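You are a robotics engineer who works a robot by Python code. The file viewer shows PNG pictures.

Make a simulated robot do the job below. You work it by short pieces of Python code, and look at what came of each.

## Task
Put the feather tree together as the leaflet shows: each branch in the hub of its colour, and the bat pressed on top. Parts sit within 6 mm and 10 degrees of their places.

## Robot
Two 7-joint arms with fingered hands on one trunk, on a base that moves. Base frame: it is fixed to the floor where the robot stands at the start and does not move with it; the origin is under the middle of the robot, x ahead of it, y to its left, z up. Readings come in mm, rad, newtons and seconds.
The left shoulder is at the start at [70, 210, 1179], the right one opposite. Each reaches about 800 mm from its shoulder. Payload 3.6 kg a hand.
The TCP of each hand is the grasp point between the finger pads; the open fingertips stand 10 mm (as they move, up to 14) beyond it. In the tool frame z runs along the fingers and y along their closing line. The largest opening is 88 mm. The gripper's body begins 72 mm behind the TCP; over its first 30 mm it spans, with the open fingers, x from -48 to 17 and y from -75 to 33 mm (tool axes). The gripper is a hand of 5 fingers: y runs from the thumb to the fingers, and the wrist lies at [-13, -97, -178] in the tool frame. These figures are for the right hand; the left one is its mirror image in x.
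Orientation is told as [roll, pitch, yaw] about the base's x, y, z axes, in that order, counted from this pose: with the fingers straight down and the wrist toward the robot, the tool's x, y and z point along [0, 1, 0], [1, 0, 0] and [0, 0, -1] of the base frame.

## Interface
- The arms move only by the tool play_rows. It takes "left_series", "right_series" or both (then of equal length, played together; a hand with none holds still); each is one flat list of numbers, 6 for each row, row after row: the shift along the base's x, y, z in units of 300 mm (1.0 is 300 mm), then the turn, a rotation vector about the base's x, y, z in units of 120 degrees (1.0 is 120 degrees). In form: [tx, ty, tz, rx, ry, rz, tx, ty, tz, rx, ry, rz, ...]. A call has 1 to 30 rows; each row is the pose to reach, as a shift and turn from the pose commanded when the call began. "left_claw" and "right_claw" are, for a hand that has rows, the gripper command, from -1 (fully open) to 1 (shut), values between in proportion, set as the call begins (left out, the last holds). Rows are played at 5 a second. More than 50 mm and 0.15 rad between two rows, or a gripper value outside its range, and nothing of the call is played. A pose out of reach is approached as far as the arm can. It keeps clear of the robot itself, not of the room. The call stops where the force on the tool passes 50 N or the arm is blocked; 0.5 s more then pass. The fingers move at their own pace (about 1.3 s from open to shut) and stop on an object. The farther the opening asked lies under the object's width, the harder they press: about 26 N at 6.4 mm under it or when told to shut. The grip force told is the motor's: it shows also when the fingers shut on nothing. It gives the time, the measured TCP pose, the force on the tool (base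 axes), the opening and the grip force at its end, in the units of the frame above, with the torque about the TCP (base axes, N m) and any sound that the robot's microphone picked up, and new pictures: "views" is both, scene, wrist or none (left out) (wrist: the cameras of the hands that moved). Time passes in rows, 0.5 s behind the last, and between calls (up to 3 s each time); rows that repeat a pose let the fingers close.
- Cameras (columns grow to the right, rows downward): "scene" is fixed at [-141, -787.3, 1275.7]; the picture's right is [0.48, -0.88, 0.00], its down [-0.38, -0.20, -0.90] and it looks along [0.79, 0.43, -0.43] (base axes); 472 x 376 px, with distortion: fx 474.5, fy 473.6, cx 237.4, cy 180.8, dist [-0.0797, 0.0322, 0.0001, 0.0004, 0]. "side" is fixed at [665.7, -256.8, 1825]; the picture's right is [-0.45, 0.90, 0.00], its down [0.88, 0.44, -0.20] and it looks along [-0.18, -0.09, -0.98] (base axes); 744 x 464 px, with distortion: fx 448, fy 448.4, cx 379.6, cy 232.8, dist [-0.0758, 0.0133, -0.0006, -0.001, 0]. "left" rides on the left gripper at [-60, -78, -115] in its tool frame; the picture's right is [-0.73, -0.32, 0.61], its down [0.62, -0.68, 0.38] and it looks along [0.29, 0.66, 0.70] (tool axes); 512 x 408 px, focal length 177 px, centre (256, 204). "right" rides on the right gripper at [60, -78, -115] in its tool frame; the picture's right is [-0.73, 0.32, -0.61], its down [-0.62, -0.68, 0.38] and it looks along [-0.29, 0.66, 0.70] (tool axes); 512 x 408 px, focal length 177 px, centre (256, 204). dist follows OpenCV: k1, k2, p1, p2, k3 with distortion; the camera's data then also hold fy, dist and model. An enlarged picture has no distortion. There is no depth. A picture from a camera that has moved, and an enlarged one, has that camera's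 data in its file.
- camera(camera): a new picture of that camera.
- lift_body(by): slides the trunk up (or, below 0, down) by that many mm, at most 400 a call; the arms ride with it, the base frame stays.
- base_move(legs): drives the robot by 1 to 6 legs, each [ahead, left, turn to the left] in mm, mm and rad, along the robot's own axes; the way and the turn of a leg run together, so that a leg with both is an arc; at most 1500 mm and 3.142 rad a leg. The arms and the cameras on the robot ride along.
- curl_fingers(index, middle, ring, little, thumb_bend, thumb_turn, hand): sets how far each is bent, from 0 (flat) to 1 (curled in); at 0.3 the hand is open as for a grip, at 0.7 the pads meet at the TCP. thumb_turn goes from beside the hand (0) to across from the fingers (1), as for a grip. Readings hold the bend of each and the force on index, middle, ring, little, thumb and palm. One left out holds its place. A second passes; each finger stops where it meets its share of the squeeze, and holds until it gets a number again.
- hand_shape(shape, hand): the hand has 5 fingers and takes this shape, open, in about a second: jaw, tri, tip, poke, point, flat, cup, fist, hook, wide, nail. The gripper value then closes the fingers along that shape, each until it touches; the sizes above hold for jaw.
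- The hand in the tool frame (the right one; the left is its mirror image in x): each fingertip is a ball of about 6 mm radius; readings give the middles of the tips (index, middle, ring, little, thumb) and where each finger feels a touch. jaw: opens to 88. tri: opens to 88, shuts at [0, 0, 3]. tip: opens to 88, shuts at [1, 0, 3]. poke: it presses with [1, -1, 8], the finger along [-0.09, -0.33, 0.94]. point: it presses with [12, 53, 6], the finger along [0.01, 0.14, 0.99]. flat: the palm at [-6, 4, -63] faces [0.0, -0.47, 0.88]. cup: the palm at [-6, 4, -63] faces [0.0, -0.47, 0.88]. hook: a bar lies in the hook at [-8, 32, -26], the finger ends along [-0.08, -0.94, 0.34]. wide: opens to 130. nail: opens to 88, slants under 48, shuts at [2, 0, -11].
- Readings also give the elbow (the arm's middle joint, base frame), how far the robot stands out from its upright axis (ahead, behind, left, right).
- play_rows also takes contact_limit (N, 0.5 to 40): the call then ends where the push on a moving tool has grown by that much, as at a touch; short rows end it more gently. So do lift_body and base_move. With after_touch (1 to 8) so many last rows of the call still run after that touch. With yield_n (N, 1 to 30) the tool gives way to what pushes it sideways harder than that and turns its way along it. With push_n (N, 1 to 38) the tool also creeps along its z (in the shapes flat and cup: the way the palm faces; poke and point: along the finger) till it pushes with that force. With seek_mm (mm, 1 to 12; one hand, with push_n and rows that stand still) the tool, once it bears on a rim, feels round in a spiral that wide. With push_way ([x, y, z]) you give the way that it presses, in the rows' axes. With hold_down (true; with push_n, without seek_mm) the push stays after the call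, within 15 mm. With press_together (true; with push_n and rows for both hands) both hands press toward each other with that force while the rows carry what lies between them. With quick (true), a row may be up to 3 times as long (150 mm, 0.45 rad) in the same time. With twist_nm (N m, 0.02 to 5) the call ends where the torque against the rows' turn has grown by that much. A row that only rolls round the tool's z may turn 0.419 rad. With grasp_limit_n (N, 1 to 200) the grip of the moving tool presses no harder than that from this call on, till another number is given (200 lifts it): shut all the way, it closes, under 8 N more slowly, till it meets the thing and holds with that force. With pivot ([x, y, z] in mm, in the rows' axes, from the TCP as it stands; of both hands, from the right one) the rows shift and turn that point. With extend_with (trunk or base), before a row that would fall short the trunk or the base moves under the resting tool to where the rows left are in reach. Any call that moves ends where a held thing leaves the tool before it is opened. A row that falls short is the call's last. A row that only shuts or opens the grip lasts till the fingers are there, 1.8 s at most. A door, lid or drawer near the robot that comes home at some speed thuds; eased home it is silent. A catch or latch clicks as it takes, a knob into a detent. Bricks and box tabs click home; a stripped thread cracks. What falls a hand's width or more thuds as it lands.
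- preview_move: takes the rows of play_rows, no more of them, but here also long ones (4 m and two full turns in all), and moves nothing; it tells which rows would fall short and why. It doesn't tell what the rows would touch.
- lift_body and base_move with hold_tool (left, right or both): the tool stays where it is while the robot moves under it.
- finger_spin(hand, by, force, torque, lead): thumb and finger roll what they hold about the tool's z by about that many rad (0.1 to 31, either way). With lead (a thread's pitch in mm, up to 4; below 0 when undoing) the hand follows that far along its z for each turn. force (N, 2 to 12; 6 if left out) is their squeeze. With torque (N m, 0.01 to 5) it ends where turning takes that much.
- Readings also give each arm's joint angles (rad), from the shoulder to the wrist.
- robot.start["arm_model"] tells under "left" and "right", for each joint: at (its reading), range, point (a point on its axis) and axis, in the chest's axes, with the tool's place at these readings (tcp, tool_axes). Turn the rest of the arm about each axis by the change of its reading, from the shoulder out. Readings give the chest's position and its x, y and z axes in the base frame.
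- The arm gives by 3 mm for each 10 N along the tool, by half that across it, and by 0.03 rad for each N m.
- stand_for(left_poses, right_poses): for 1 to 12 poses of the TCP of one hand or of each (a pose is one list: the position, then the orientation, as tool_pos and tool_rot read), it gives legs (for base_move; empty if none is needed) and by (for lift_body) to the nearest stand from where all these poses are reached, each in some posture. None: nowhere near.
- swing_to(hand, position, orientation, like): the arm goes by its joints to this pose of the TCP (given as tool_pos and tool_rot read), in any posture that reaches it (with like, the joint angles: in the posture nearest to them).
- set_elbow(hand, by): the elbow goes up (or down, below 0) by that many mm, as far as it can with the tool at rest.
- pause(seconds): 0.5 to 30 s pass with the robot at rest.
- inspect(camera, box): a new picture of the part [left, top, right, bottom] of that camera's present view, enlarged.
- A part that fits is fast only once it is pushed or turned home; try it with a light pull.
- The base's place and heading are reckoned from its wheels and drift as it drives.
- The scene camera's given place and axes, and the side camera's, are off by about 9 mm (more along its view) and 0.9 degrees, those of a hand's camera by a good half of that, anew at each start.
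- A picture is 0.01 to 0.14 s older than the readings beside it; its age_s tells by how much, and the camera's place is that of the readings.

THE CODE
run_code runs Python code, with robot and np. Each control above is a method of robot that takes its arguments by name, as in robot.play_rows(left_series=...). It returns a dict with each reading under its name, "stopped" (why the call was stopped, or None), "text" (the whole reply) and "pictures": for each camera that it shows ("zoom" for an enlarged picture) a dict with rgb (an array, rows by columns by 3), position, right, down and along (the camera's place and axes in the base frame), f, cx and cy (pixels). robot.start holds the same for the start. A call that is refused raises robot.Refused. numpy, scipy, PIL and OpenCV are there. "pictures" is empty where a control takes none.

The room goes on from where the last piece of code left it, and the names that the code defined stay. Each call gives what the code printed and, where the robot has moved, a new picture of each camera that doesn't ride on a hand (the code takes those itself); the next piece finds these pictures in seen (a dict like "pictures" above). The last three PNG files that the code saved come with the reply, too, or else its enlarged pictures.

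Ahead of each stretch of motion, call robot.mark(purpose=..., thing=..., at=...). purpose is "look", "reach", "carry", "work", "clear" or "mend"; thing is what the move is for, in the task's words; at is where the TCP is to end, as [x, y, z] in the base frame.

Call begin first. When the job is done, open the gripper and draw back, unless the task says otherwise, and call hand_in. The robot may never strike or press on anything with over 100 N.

Request:
begin()

```text
The code runs in /workdir/runs/start0.
clock: 0.0
left_tool_pos: [568.7, -13.4, 1119.2]
left_tool_rot: [0.0, 0.002, 0.001]
left_force: [-0.2, -1.0, -0.3]
left_ft_torque: [0.03, -0.02, -0.05]
left_grip_width: 87.3
left_grasp_force: 0.0
left_shape: jaw
left_bend: [0.3, 0.3, 0.3, 0.3, 0.3, 0.97]
left_finger forces: [0.0, 0.0, 0.0, 0.1, 0.0, 0.1]
left_fingertips: [[-5.7, 48.0, 2.3], [8.4, 50.5, 2.9], [22.8, 50.1, -0.6], [35.2, 47.6, -15.9], [-0.2, -50.2, 0.7]]
left_joint angles: [1.92, 0.29, -1.646, 1.56, 1.285, -1.412, 1.306]
left_elbow: [357.0, 268.5, 1278.9]
right_tool_pos: [342.4, -454.2, 1101.7]
right_tool_rot: [0.002, 0.001, 0.0]
right_force: [0.4, -0.1, 0.6]
right_ft_torque: [0.01, 0.01, 0.02]
right_grip_width: 87.6
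right_grasp_force: 0.0
right_shape: jaw
right_bend: [0.3, 0.3, 0.3, 0.3, 0.3, 0.97]
right_finger forces: [0.0, 0.1, 0.1, 0.0, 0.0, 0.0]
right_fingertips: [[4.7, 49.0, 2.4], [-9.0, 50.3, 2.9], [-23.0, 49.1, 0.3], [-36.1, 47.5, -15.7], [-0.1, -50.0, 0.2]]
right_joint angles: [-1.152, 1.18, 1.649, 2.197, 1.564, -1.412, 0.237]
right_elbow: [-13.9, -505.0, 1143.6]
trunk travel left (down, up): [-715.0, 225.0]
robot x, y, heading: [2.4, 1.2, 0.002]
stands out: [633.0, 267.0, 330.0, 564.0]
chest position: [3.0, -2.2, 1178.6]
chest axes: [[1.0, 0.0, -0.002], [0.0, 1.0, 0.0016], [0.002, -0.0016, 1.0]]
at 0 s; pictures: scene, side
```

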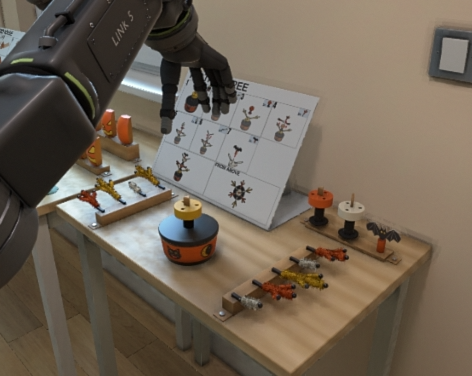

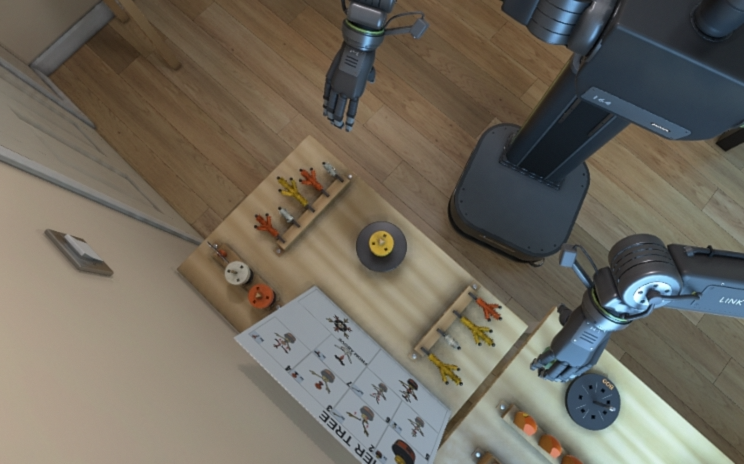

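```python
from PIL import Image
import cv2, json
print(robot.start.keys())
for k,v in robot.start['pictures'].items():
    print(k,{a:(b if a!='rgb' else b.shape) for a,b in v.items()})
print(robot.start['arm_model'])
r=robot.inspect(camera='scene',box=[150,60,330,235]); print(r['text'])
z=r['pictures']['zoom']; print({a:(b if a!='rgb' else b.shape) for a,b in z.items()})
Image.fromarray(z['rgb']).save('a.png')
r=robot.inspect(camera='side',box=[230,280,460,464])
Image.fromarray(r['pictures']['zoom']['rgb']).save('b.png')
```

```text
dict_keys(['stopped', 'text', 'clock', 'left_tool_pos', 'left_tool_rot', 'left_force', 'left_ft_torque', 'left_grip_width', 'left_grasp_force', 'left_shape', 'left_bend', 'left_finger forces', 'left_fingertips', 'left_joint angles', 'left_elbow', 'right_tool_pos', 'right_tool_rot', 'right_force', 'right_ft_torque', 'right_grip_width', 'right_grasp_force', 'right_shape', 'right_bend', 'right_finger forces', 'right_fingertips', 'right_joint angles', 'right_elbow', 'trunk travel left (down, up)', 'robot x, y, heading', 'stands out', 'chest position', 'chest axes', 'pictures', 'arm_model'])
scene {'position': array([-141. , -787.3, 1275.7]), 'right': array([ 0.4761, -0.8794,  0.    ]), 'down': array([-0.3767, -0.2039, -0.9036]), 'along': array([ 0.7946,  0.4302, -0.4284]), 'f': 474.5, 'cx': 237.4, 'cy': 180.8, 'fy': 473.6, 'dist': array([-0.0797,  0.0322,  0.0001,  0.0004,  0.    ]), 'model': 'radial', 'age_s': 0.08, 'rgb': (376, 472, 3)}
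right {'position': array([ 263.9, -396.6, 1214.2]), 'right': array([ 0.3244, -0.7257,  0.6067]), 'down': array([-0.6811, -0.6243, -0.3825]), 'along': array([ 0.6564, -0.2892, -0.6968]), 'f': 176.7, 'cx': 256.0, 'cy': 204.0, 'age_s': 0.027, 'rgb': (408, 512, 3)}
left {'position': array([ 490.7,  -72.3, 1233.3]), 'right': array([-0.3228, -0.7247, -0.6088]), 'down': array([-0.6815,  0.6244, -0.3818]), 'along': array([ 0.6568,  0.2917, -0.6954]), 'f': 176.7, 'cx': 256.0, 'cy': 204.0, 'age_s': 0.02, 'rgb': (408, 512, 3)}
side {'position': array([ 665.7, -256.8, 1825. ]), 'right': array([-0.4453,  0.8954,  0.    ]), 'down': array([ 0.8774,  0.4364, -0.1992]), 'along': array([-0.1784, -0.0887, -0.98  ]), 'f': 448.0, 'cx': 379.6, 'cy': 232.8, 'fy': 448.4, 'dist': array([-0.0758,  0.0133, -0.0006, -0.001 ,  0.    ]), 'model': 'radial', 'age_s': 0.101, 'rgb': (464, 744, 3)}
{'left': {'at': [1.92021, 0.2899, -1.64672, 1.55998, 1.28439, -1.41127, 1.30498], 'range': [[-1.15192, 2.96706], [-0.40143, 2.56563], [-2.56563, 2.56563], [0.03491, 2.51327], [-2.86234, 2.86234], [-1.41372, 1.41372], [-3.00197, 3.00197]], 'point': [[67.6, 144.2, 0.1], [67.6, 212.1, 0.0], [150.4, 238.5, 30.3], [352.2, 272.2, 101.9], [406.5, 192.0, 114.4], [466.6, 3.5, 120.7], [499.8, 3.4, 76.9]], 'axis': [[0.0, -1.0, 0.0016], [-0.3443, 0.0015, 0.9389], [-0.8997, -0.2863, -0.3295], [0.3229, 0.0712, -0.9437], [-0.3034, 0.9523, -0.032], [-0.7687, -0.2644, -0.5824], [-0.6041, 0.001, 0.7969]], 'slides': [False, False, False, False, False, False, False], 'tcp': [564.0, -9.4, -56.8], 'tool_axes': [[-0.0008, 1.0, -0.0019], [1.0, 0.0008, 0.0029], [0.0029, -0.0019, -1.0]]}, 'right': {'at': [-1.15279, 1.17897, 1.64986, 2.19667, 1.56329, -1.41232, 0.23771], 'range': [[-1.15192, 2.96706], [-0.40143, 2.56563], [-2.56563, 2.56563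], [0.03491, 2.51327], [-2.86234, 2.86234], [-1.41372, 1.41372], [-3.00197, 3.00197]], 'point': [[67.6, -140.5, 0.5], [67.6, -208.4, 0.6], [35.5, -293.5, -13.6], [-15.8, -503.1, -33.7], [69.9, -509.6, 12.6], [240.2, -463.4, 102.5], [273.5, -463.5, 58.7]], 'axis': [[0.0, -1.0, 0.0016], [-0.4078, 0.0014, 0.9131], [-0.3486, -0.9245, -0.1543], [-0.4731, 0.0315, 0.8804], [0.86, 0.2336, 0.4538], [0.1878, -0.9716, 0.1442], [0.6042, -0.0014, -0.7968]], 'slides': [False, False, False, False, False, False, False], 'tcp': [337.6, -451.1, -75.1], 'tool_axes': [[-0.0002, 1.0, -0.002], [1.0, 0.0002, 0.003], [0.003, -0.002, -1.0]]}}
2.13 times; it has an f, cx and cy of its own
{'position': array([-141. , -787.3, 1275.7]), 'right': array([ 0.4761, -0.8794,  0.    ]), 'down': array([-0.3767, -0.2039, -0.9036]), 'along': array([ 0.7946,  0.4302, -0.4284]), 'f': 1011.5, 'cx': 230.3, 'cy': 260.0, 'age_s': 0.08, 'rgb': (376, 472, 3)}
at 0 s; pictures: a.png, b.png
```

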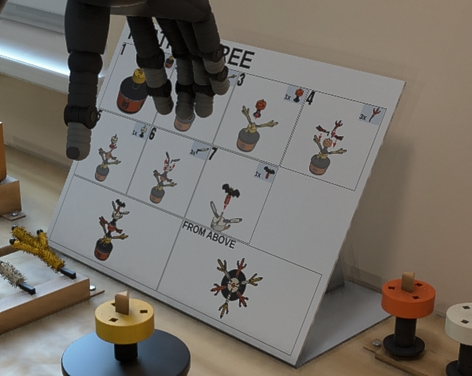

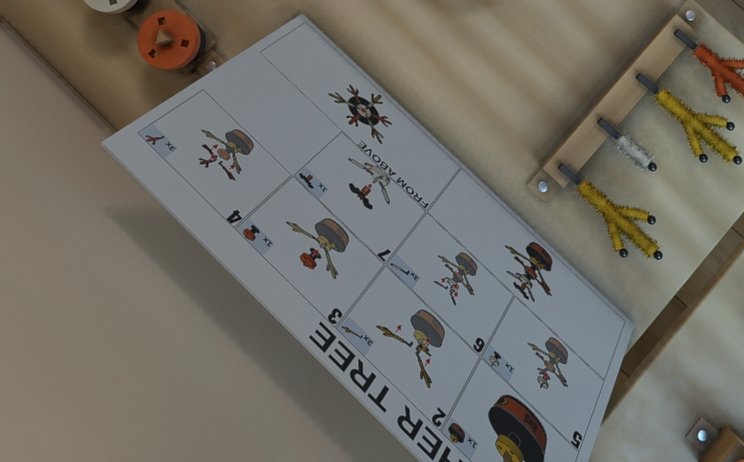

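```python
def zoom(cam,box,name=None):
    r=robot.inspect(camera=cam,box=box); z=r['pictures']['zoom']
    if name: Image.fromarray(z['rgb']).save(name)
    return z
def up(z,name,s=2):
    im=Image.fromarray(z['rgb']); im.resize((im.width*s,im.height*s),Image.LANCZOS).save(name)
l=robot.camera(camera='left')['pictures']['left']; up(l,'a.png')
rr=robot.camera(camera='right')['pictures']['right']; up(rr,'b.png')
```

```text
at 0 s; pictures: a.png, b.png
```

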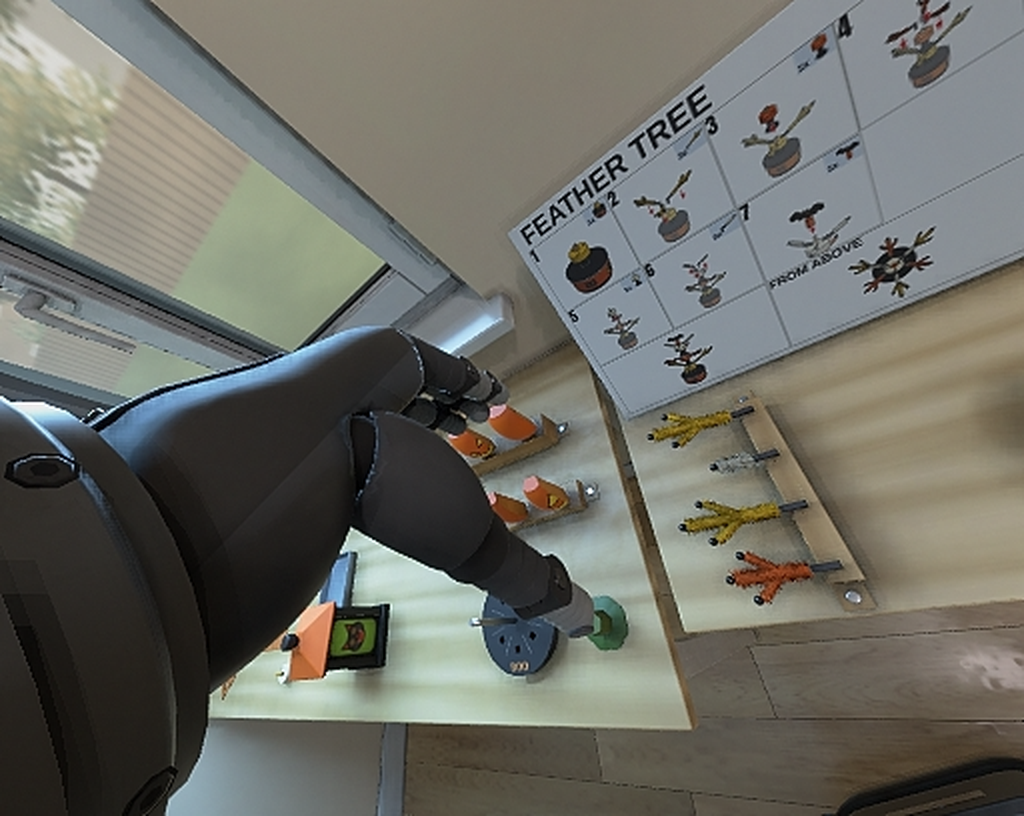

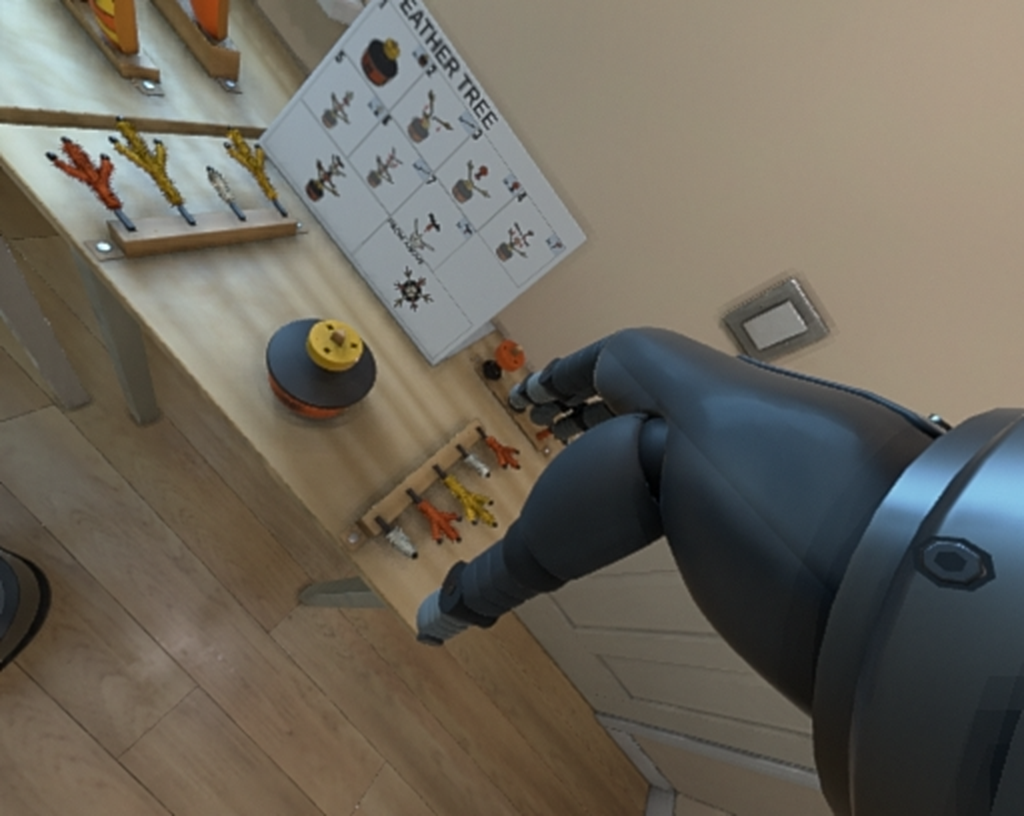

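```python
z=zoom('left',[260,75,360,155]); up(z,'a.png')
z=zoom('left',[350,0,500,110]); up(z,'b.png')
z=zoom('left',[290,110,390,200]); up(z,'c.png')
```

```text
at 0 s; pictures: a.png, b.png, c.png
```

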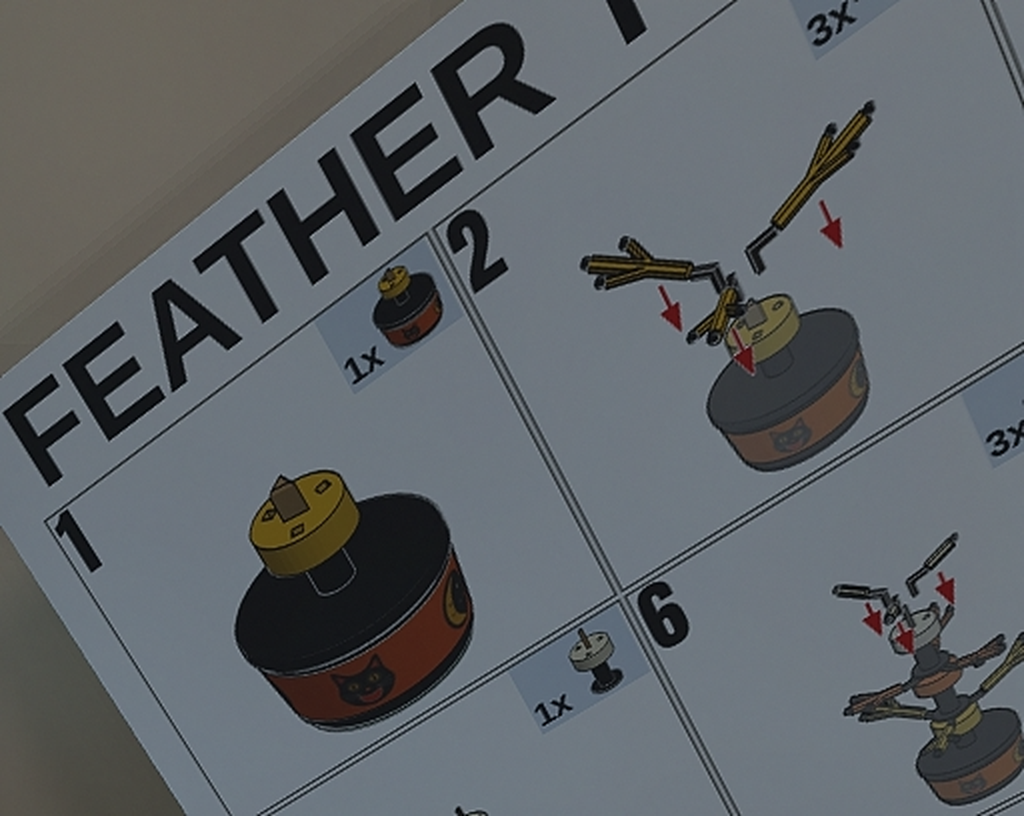

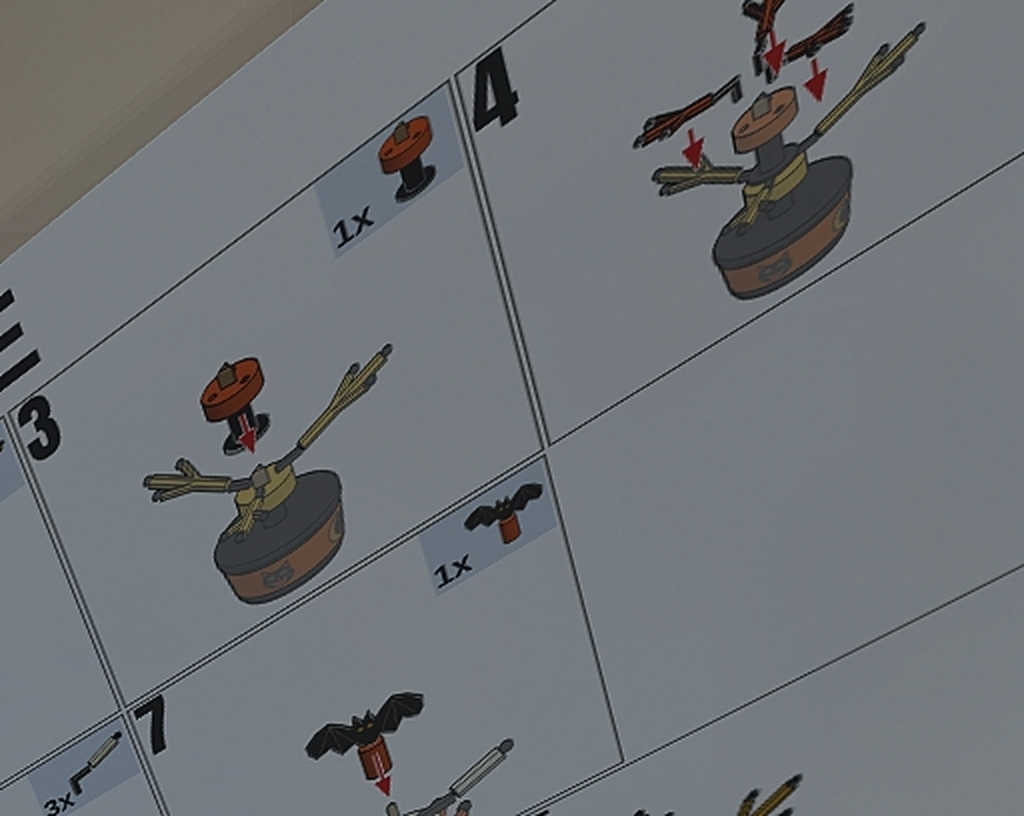

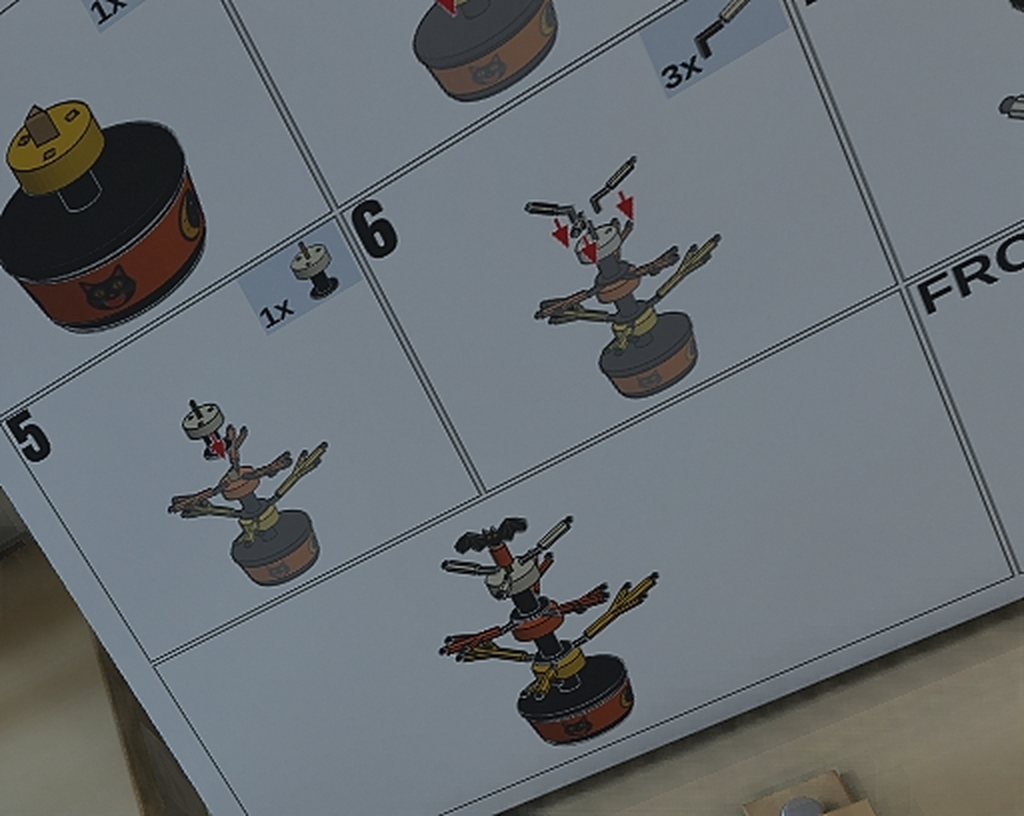

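```python
z=zoom('left',[380,75,480,160]); up(z,'a.png')
z=zoom('side',[340,210,424,280]); up(z,'b.png')
z=zoom('side',[200,230,300,320]); up(z,'c.png')
```

```text
at 0 s; pictures: a.png, b.png, c.png
```

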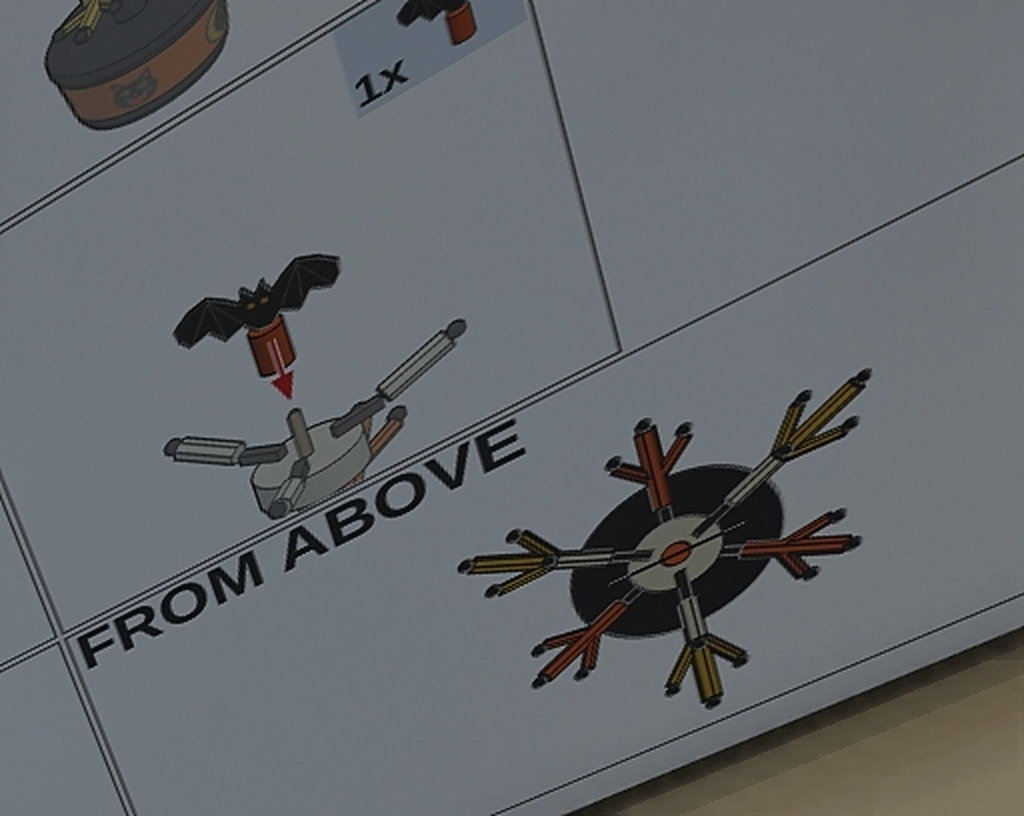

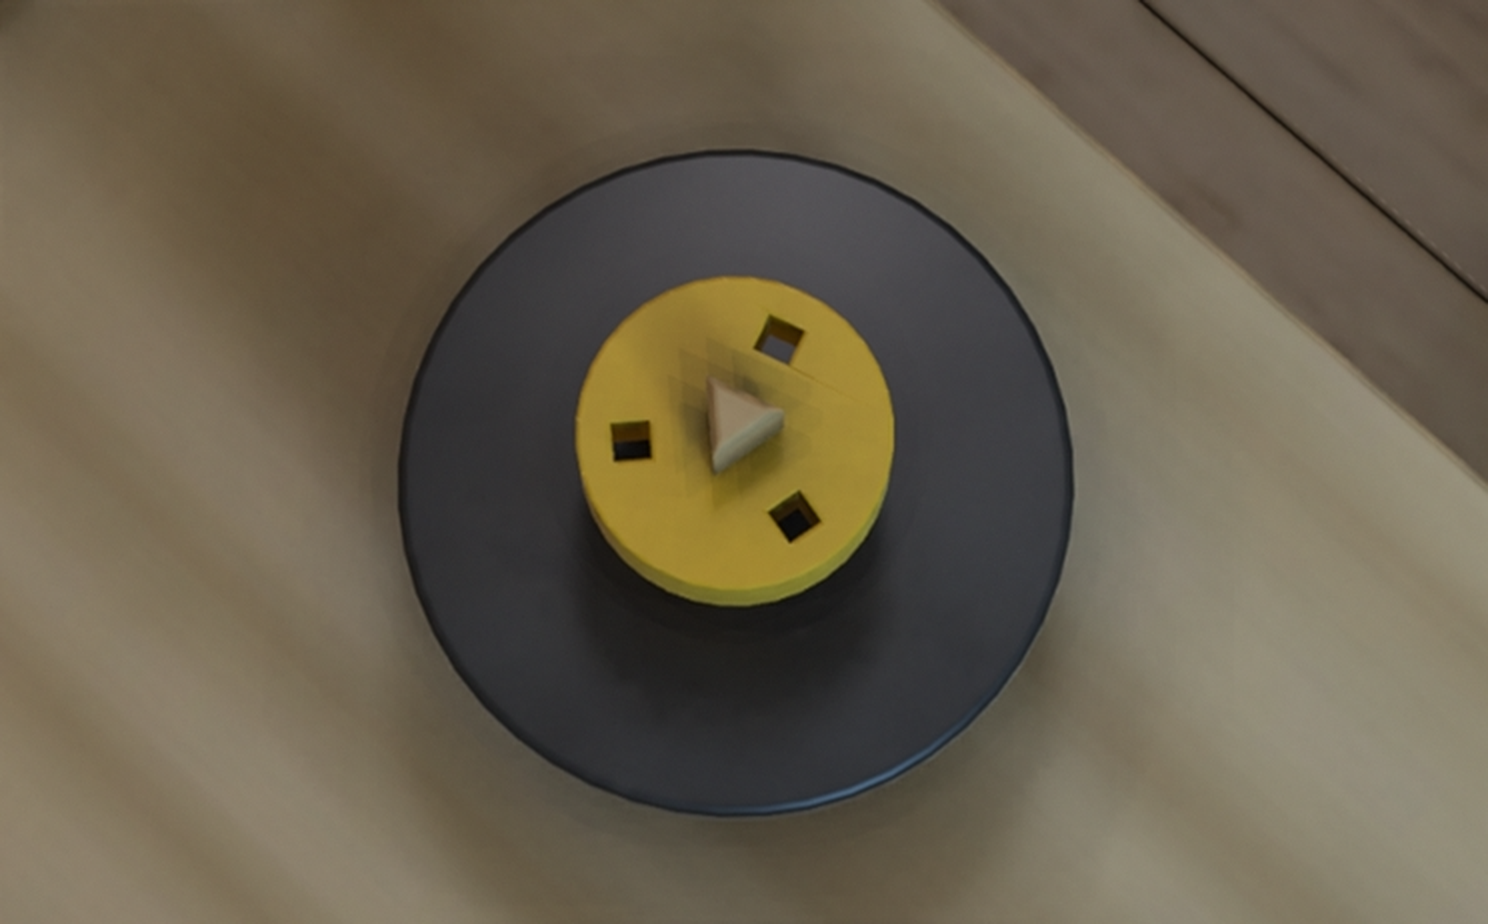

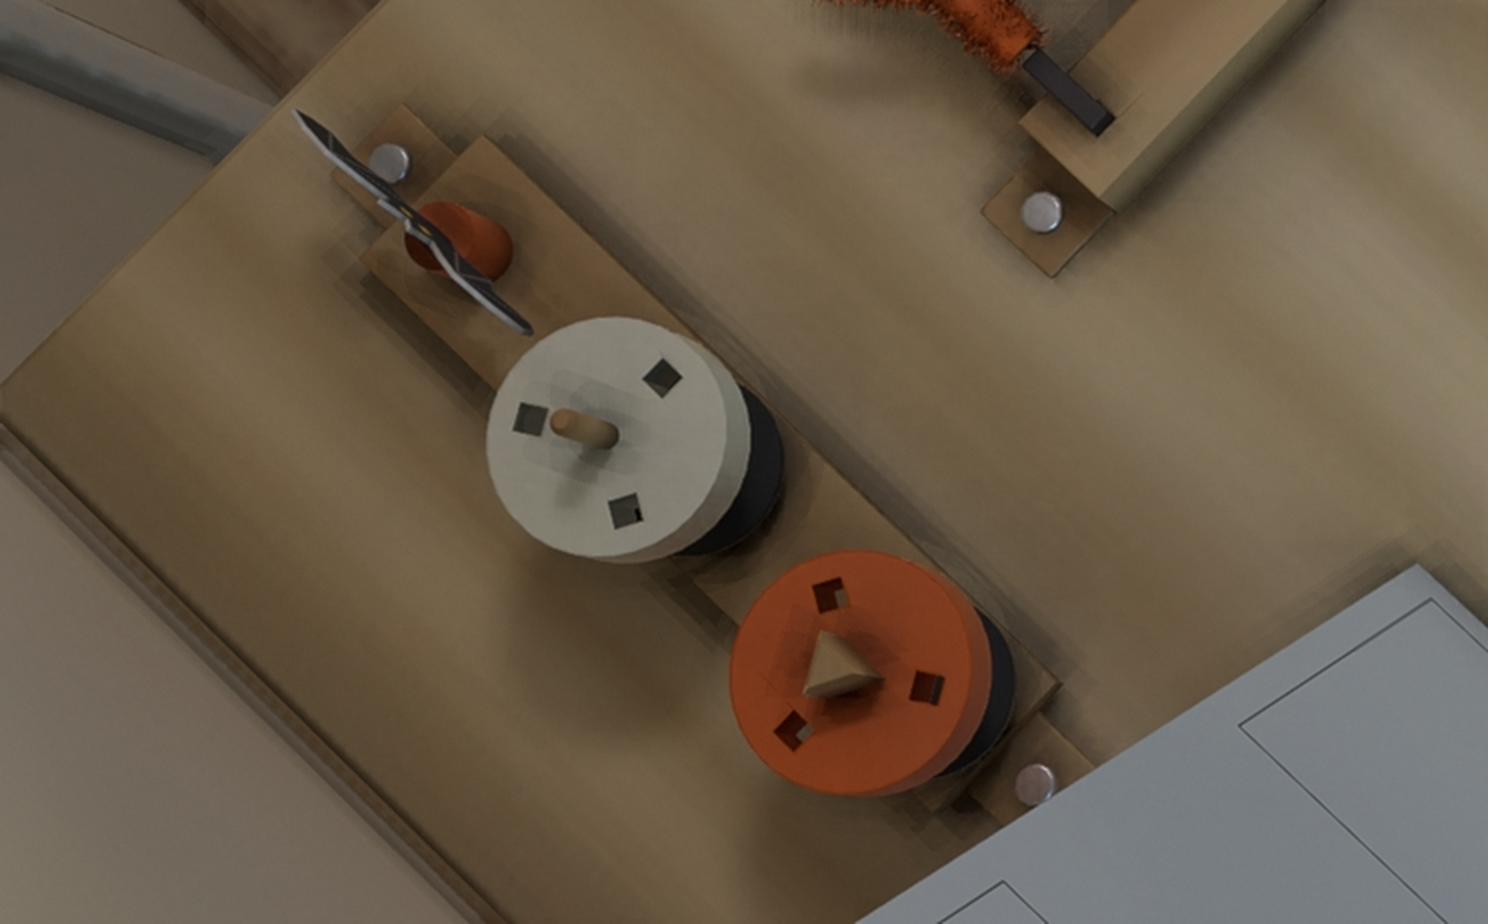

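```python
z=zoom('side',[245,150,365,260]); up(z,'a.png')
z=zoom('side',[400,275,520,395]); up(z,'b.png')
z=zoom('scene',[210,235,360,325]); up(z,'c.png',3)
```

```text
at 0 s; pictures: a.png, b.png, c.png
```

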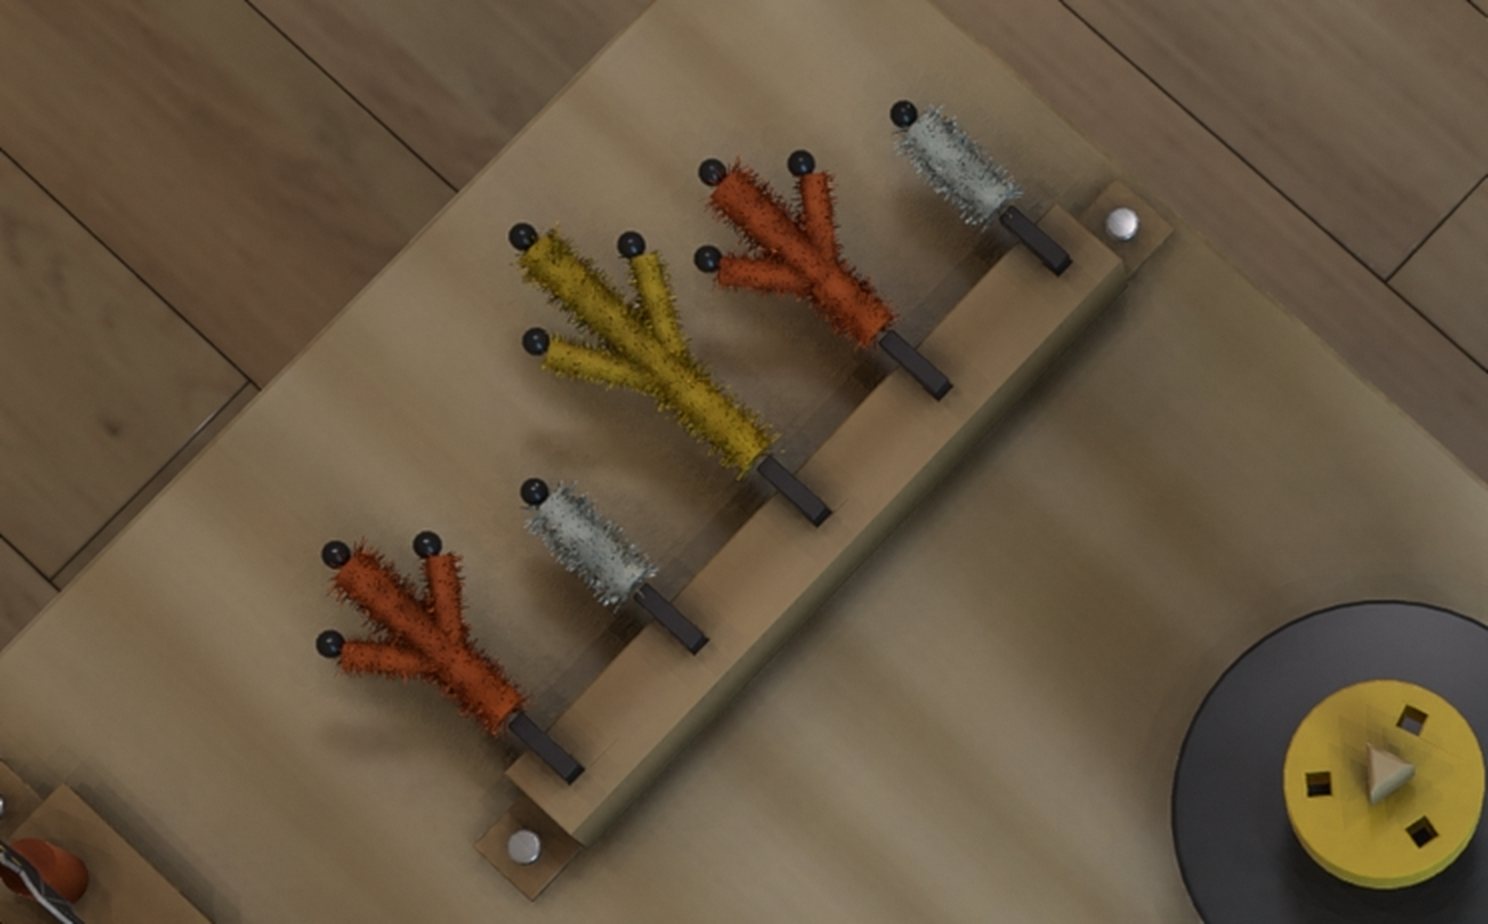

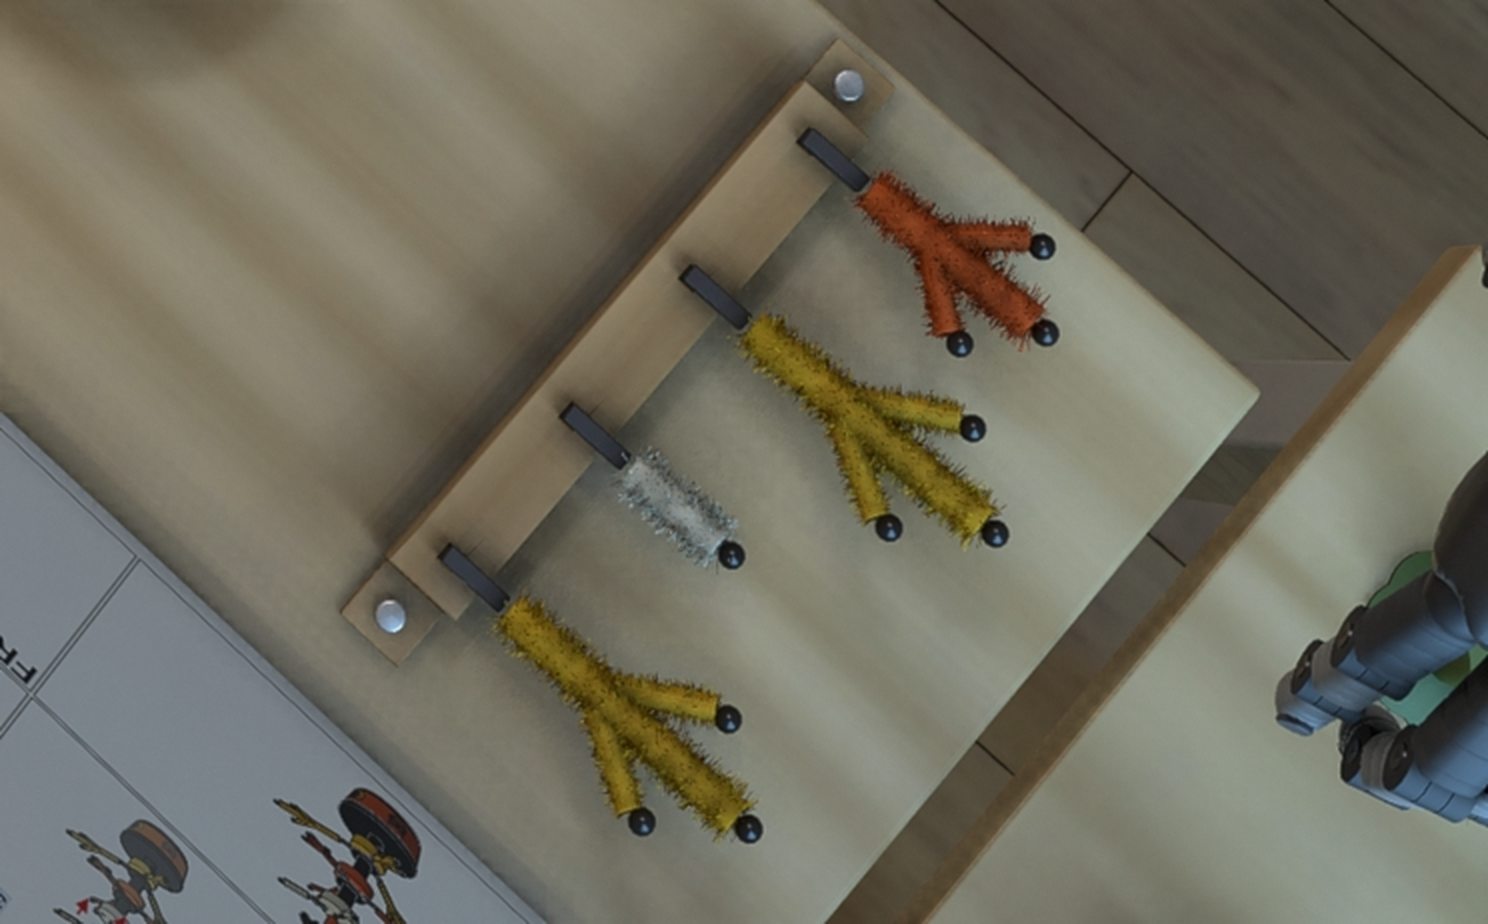

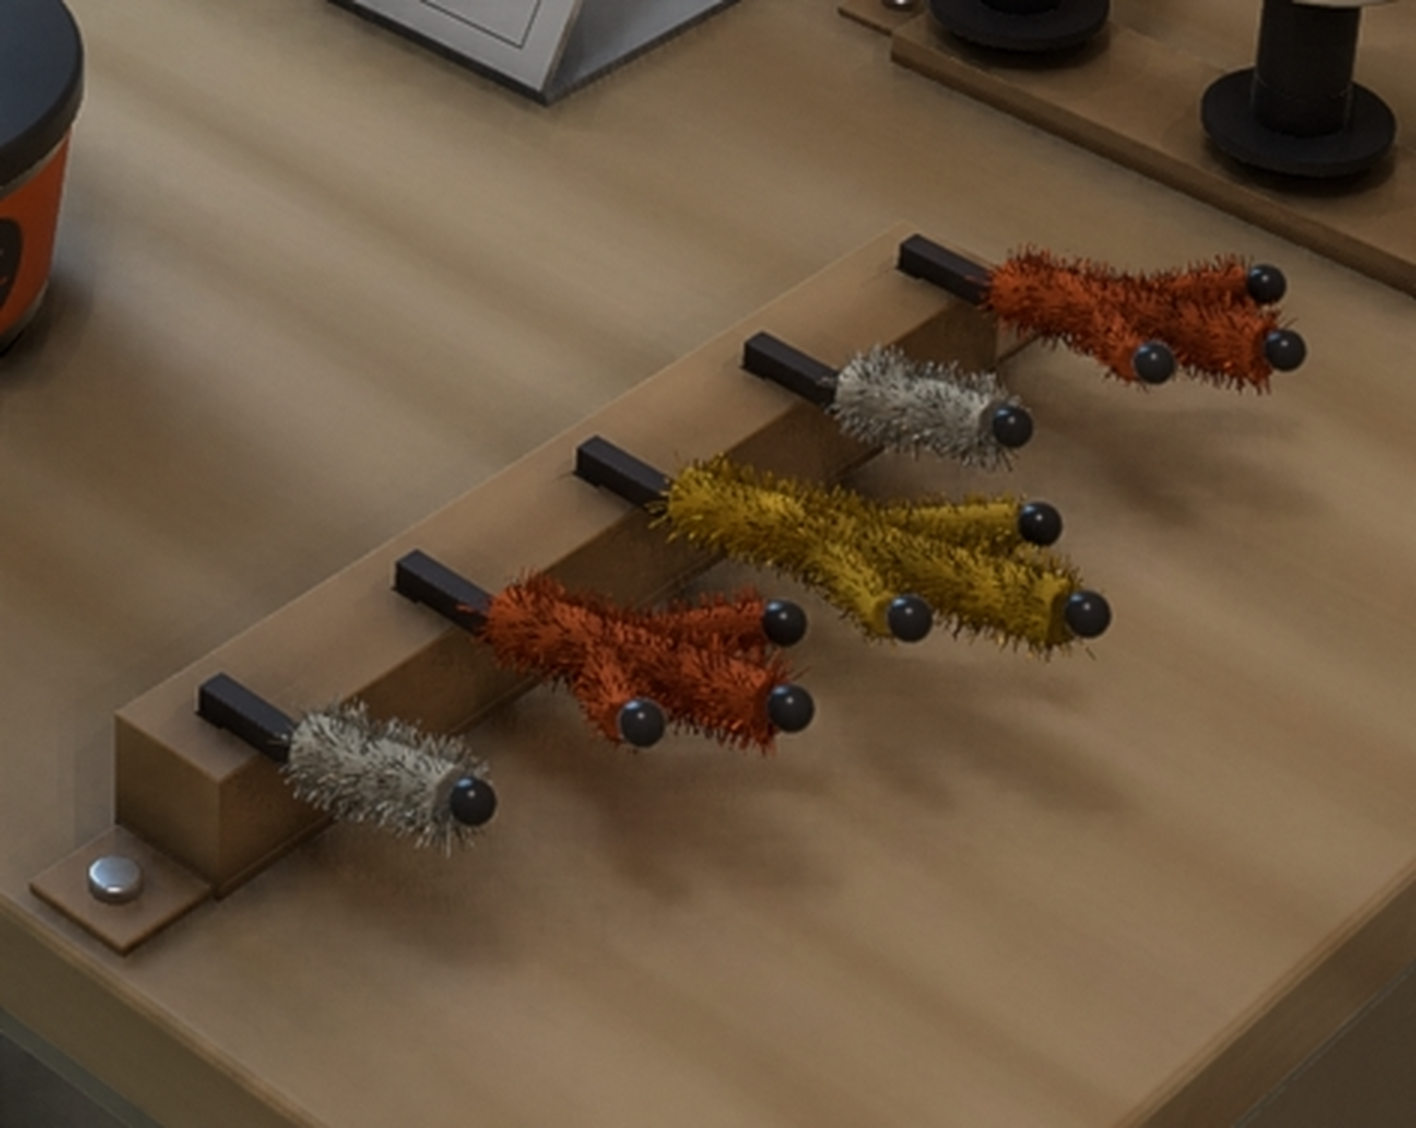

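```python
z=zoom('scene',[145,185,235,270]); up(z,'a.png',3)
z=zoom('scene',[295,175,410,270]); up(z,'b.png',3)
z=zoom('scene',[70,155,180,235]); up(z,'c.png',3)
```

```text
at 0 s; pictures: a.png, b.png, c.png
```

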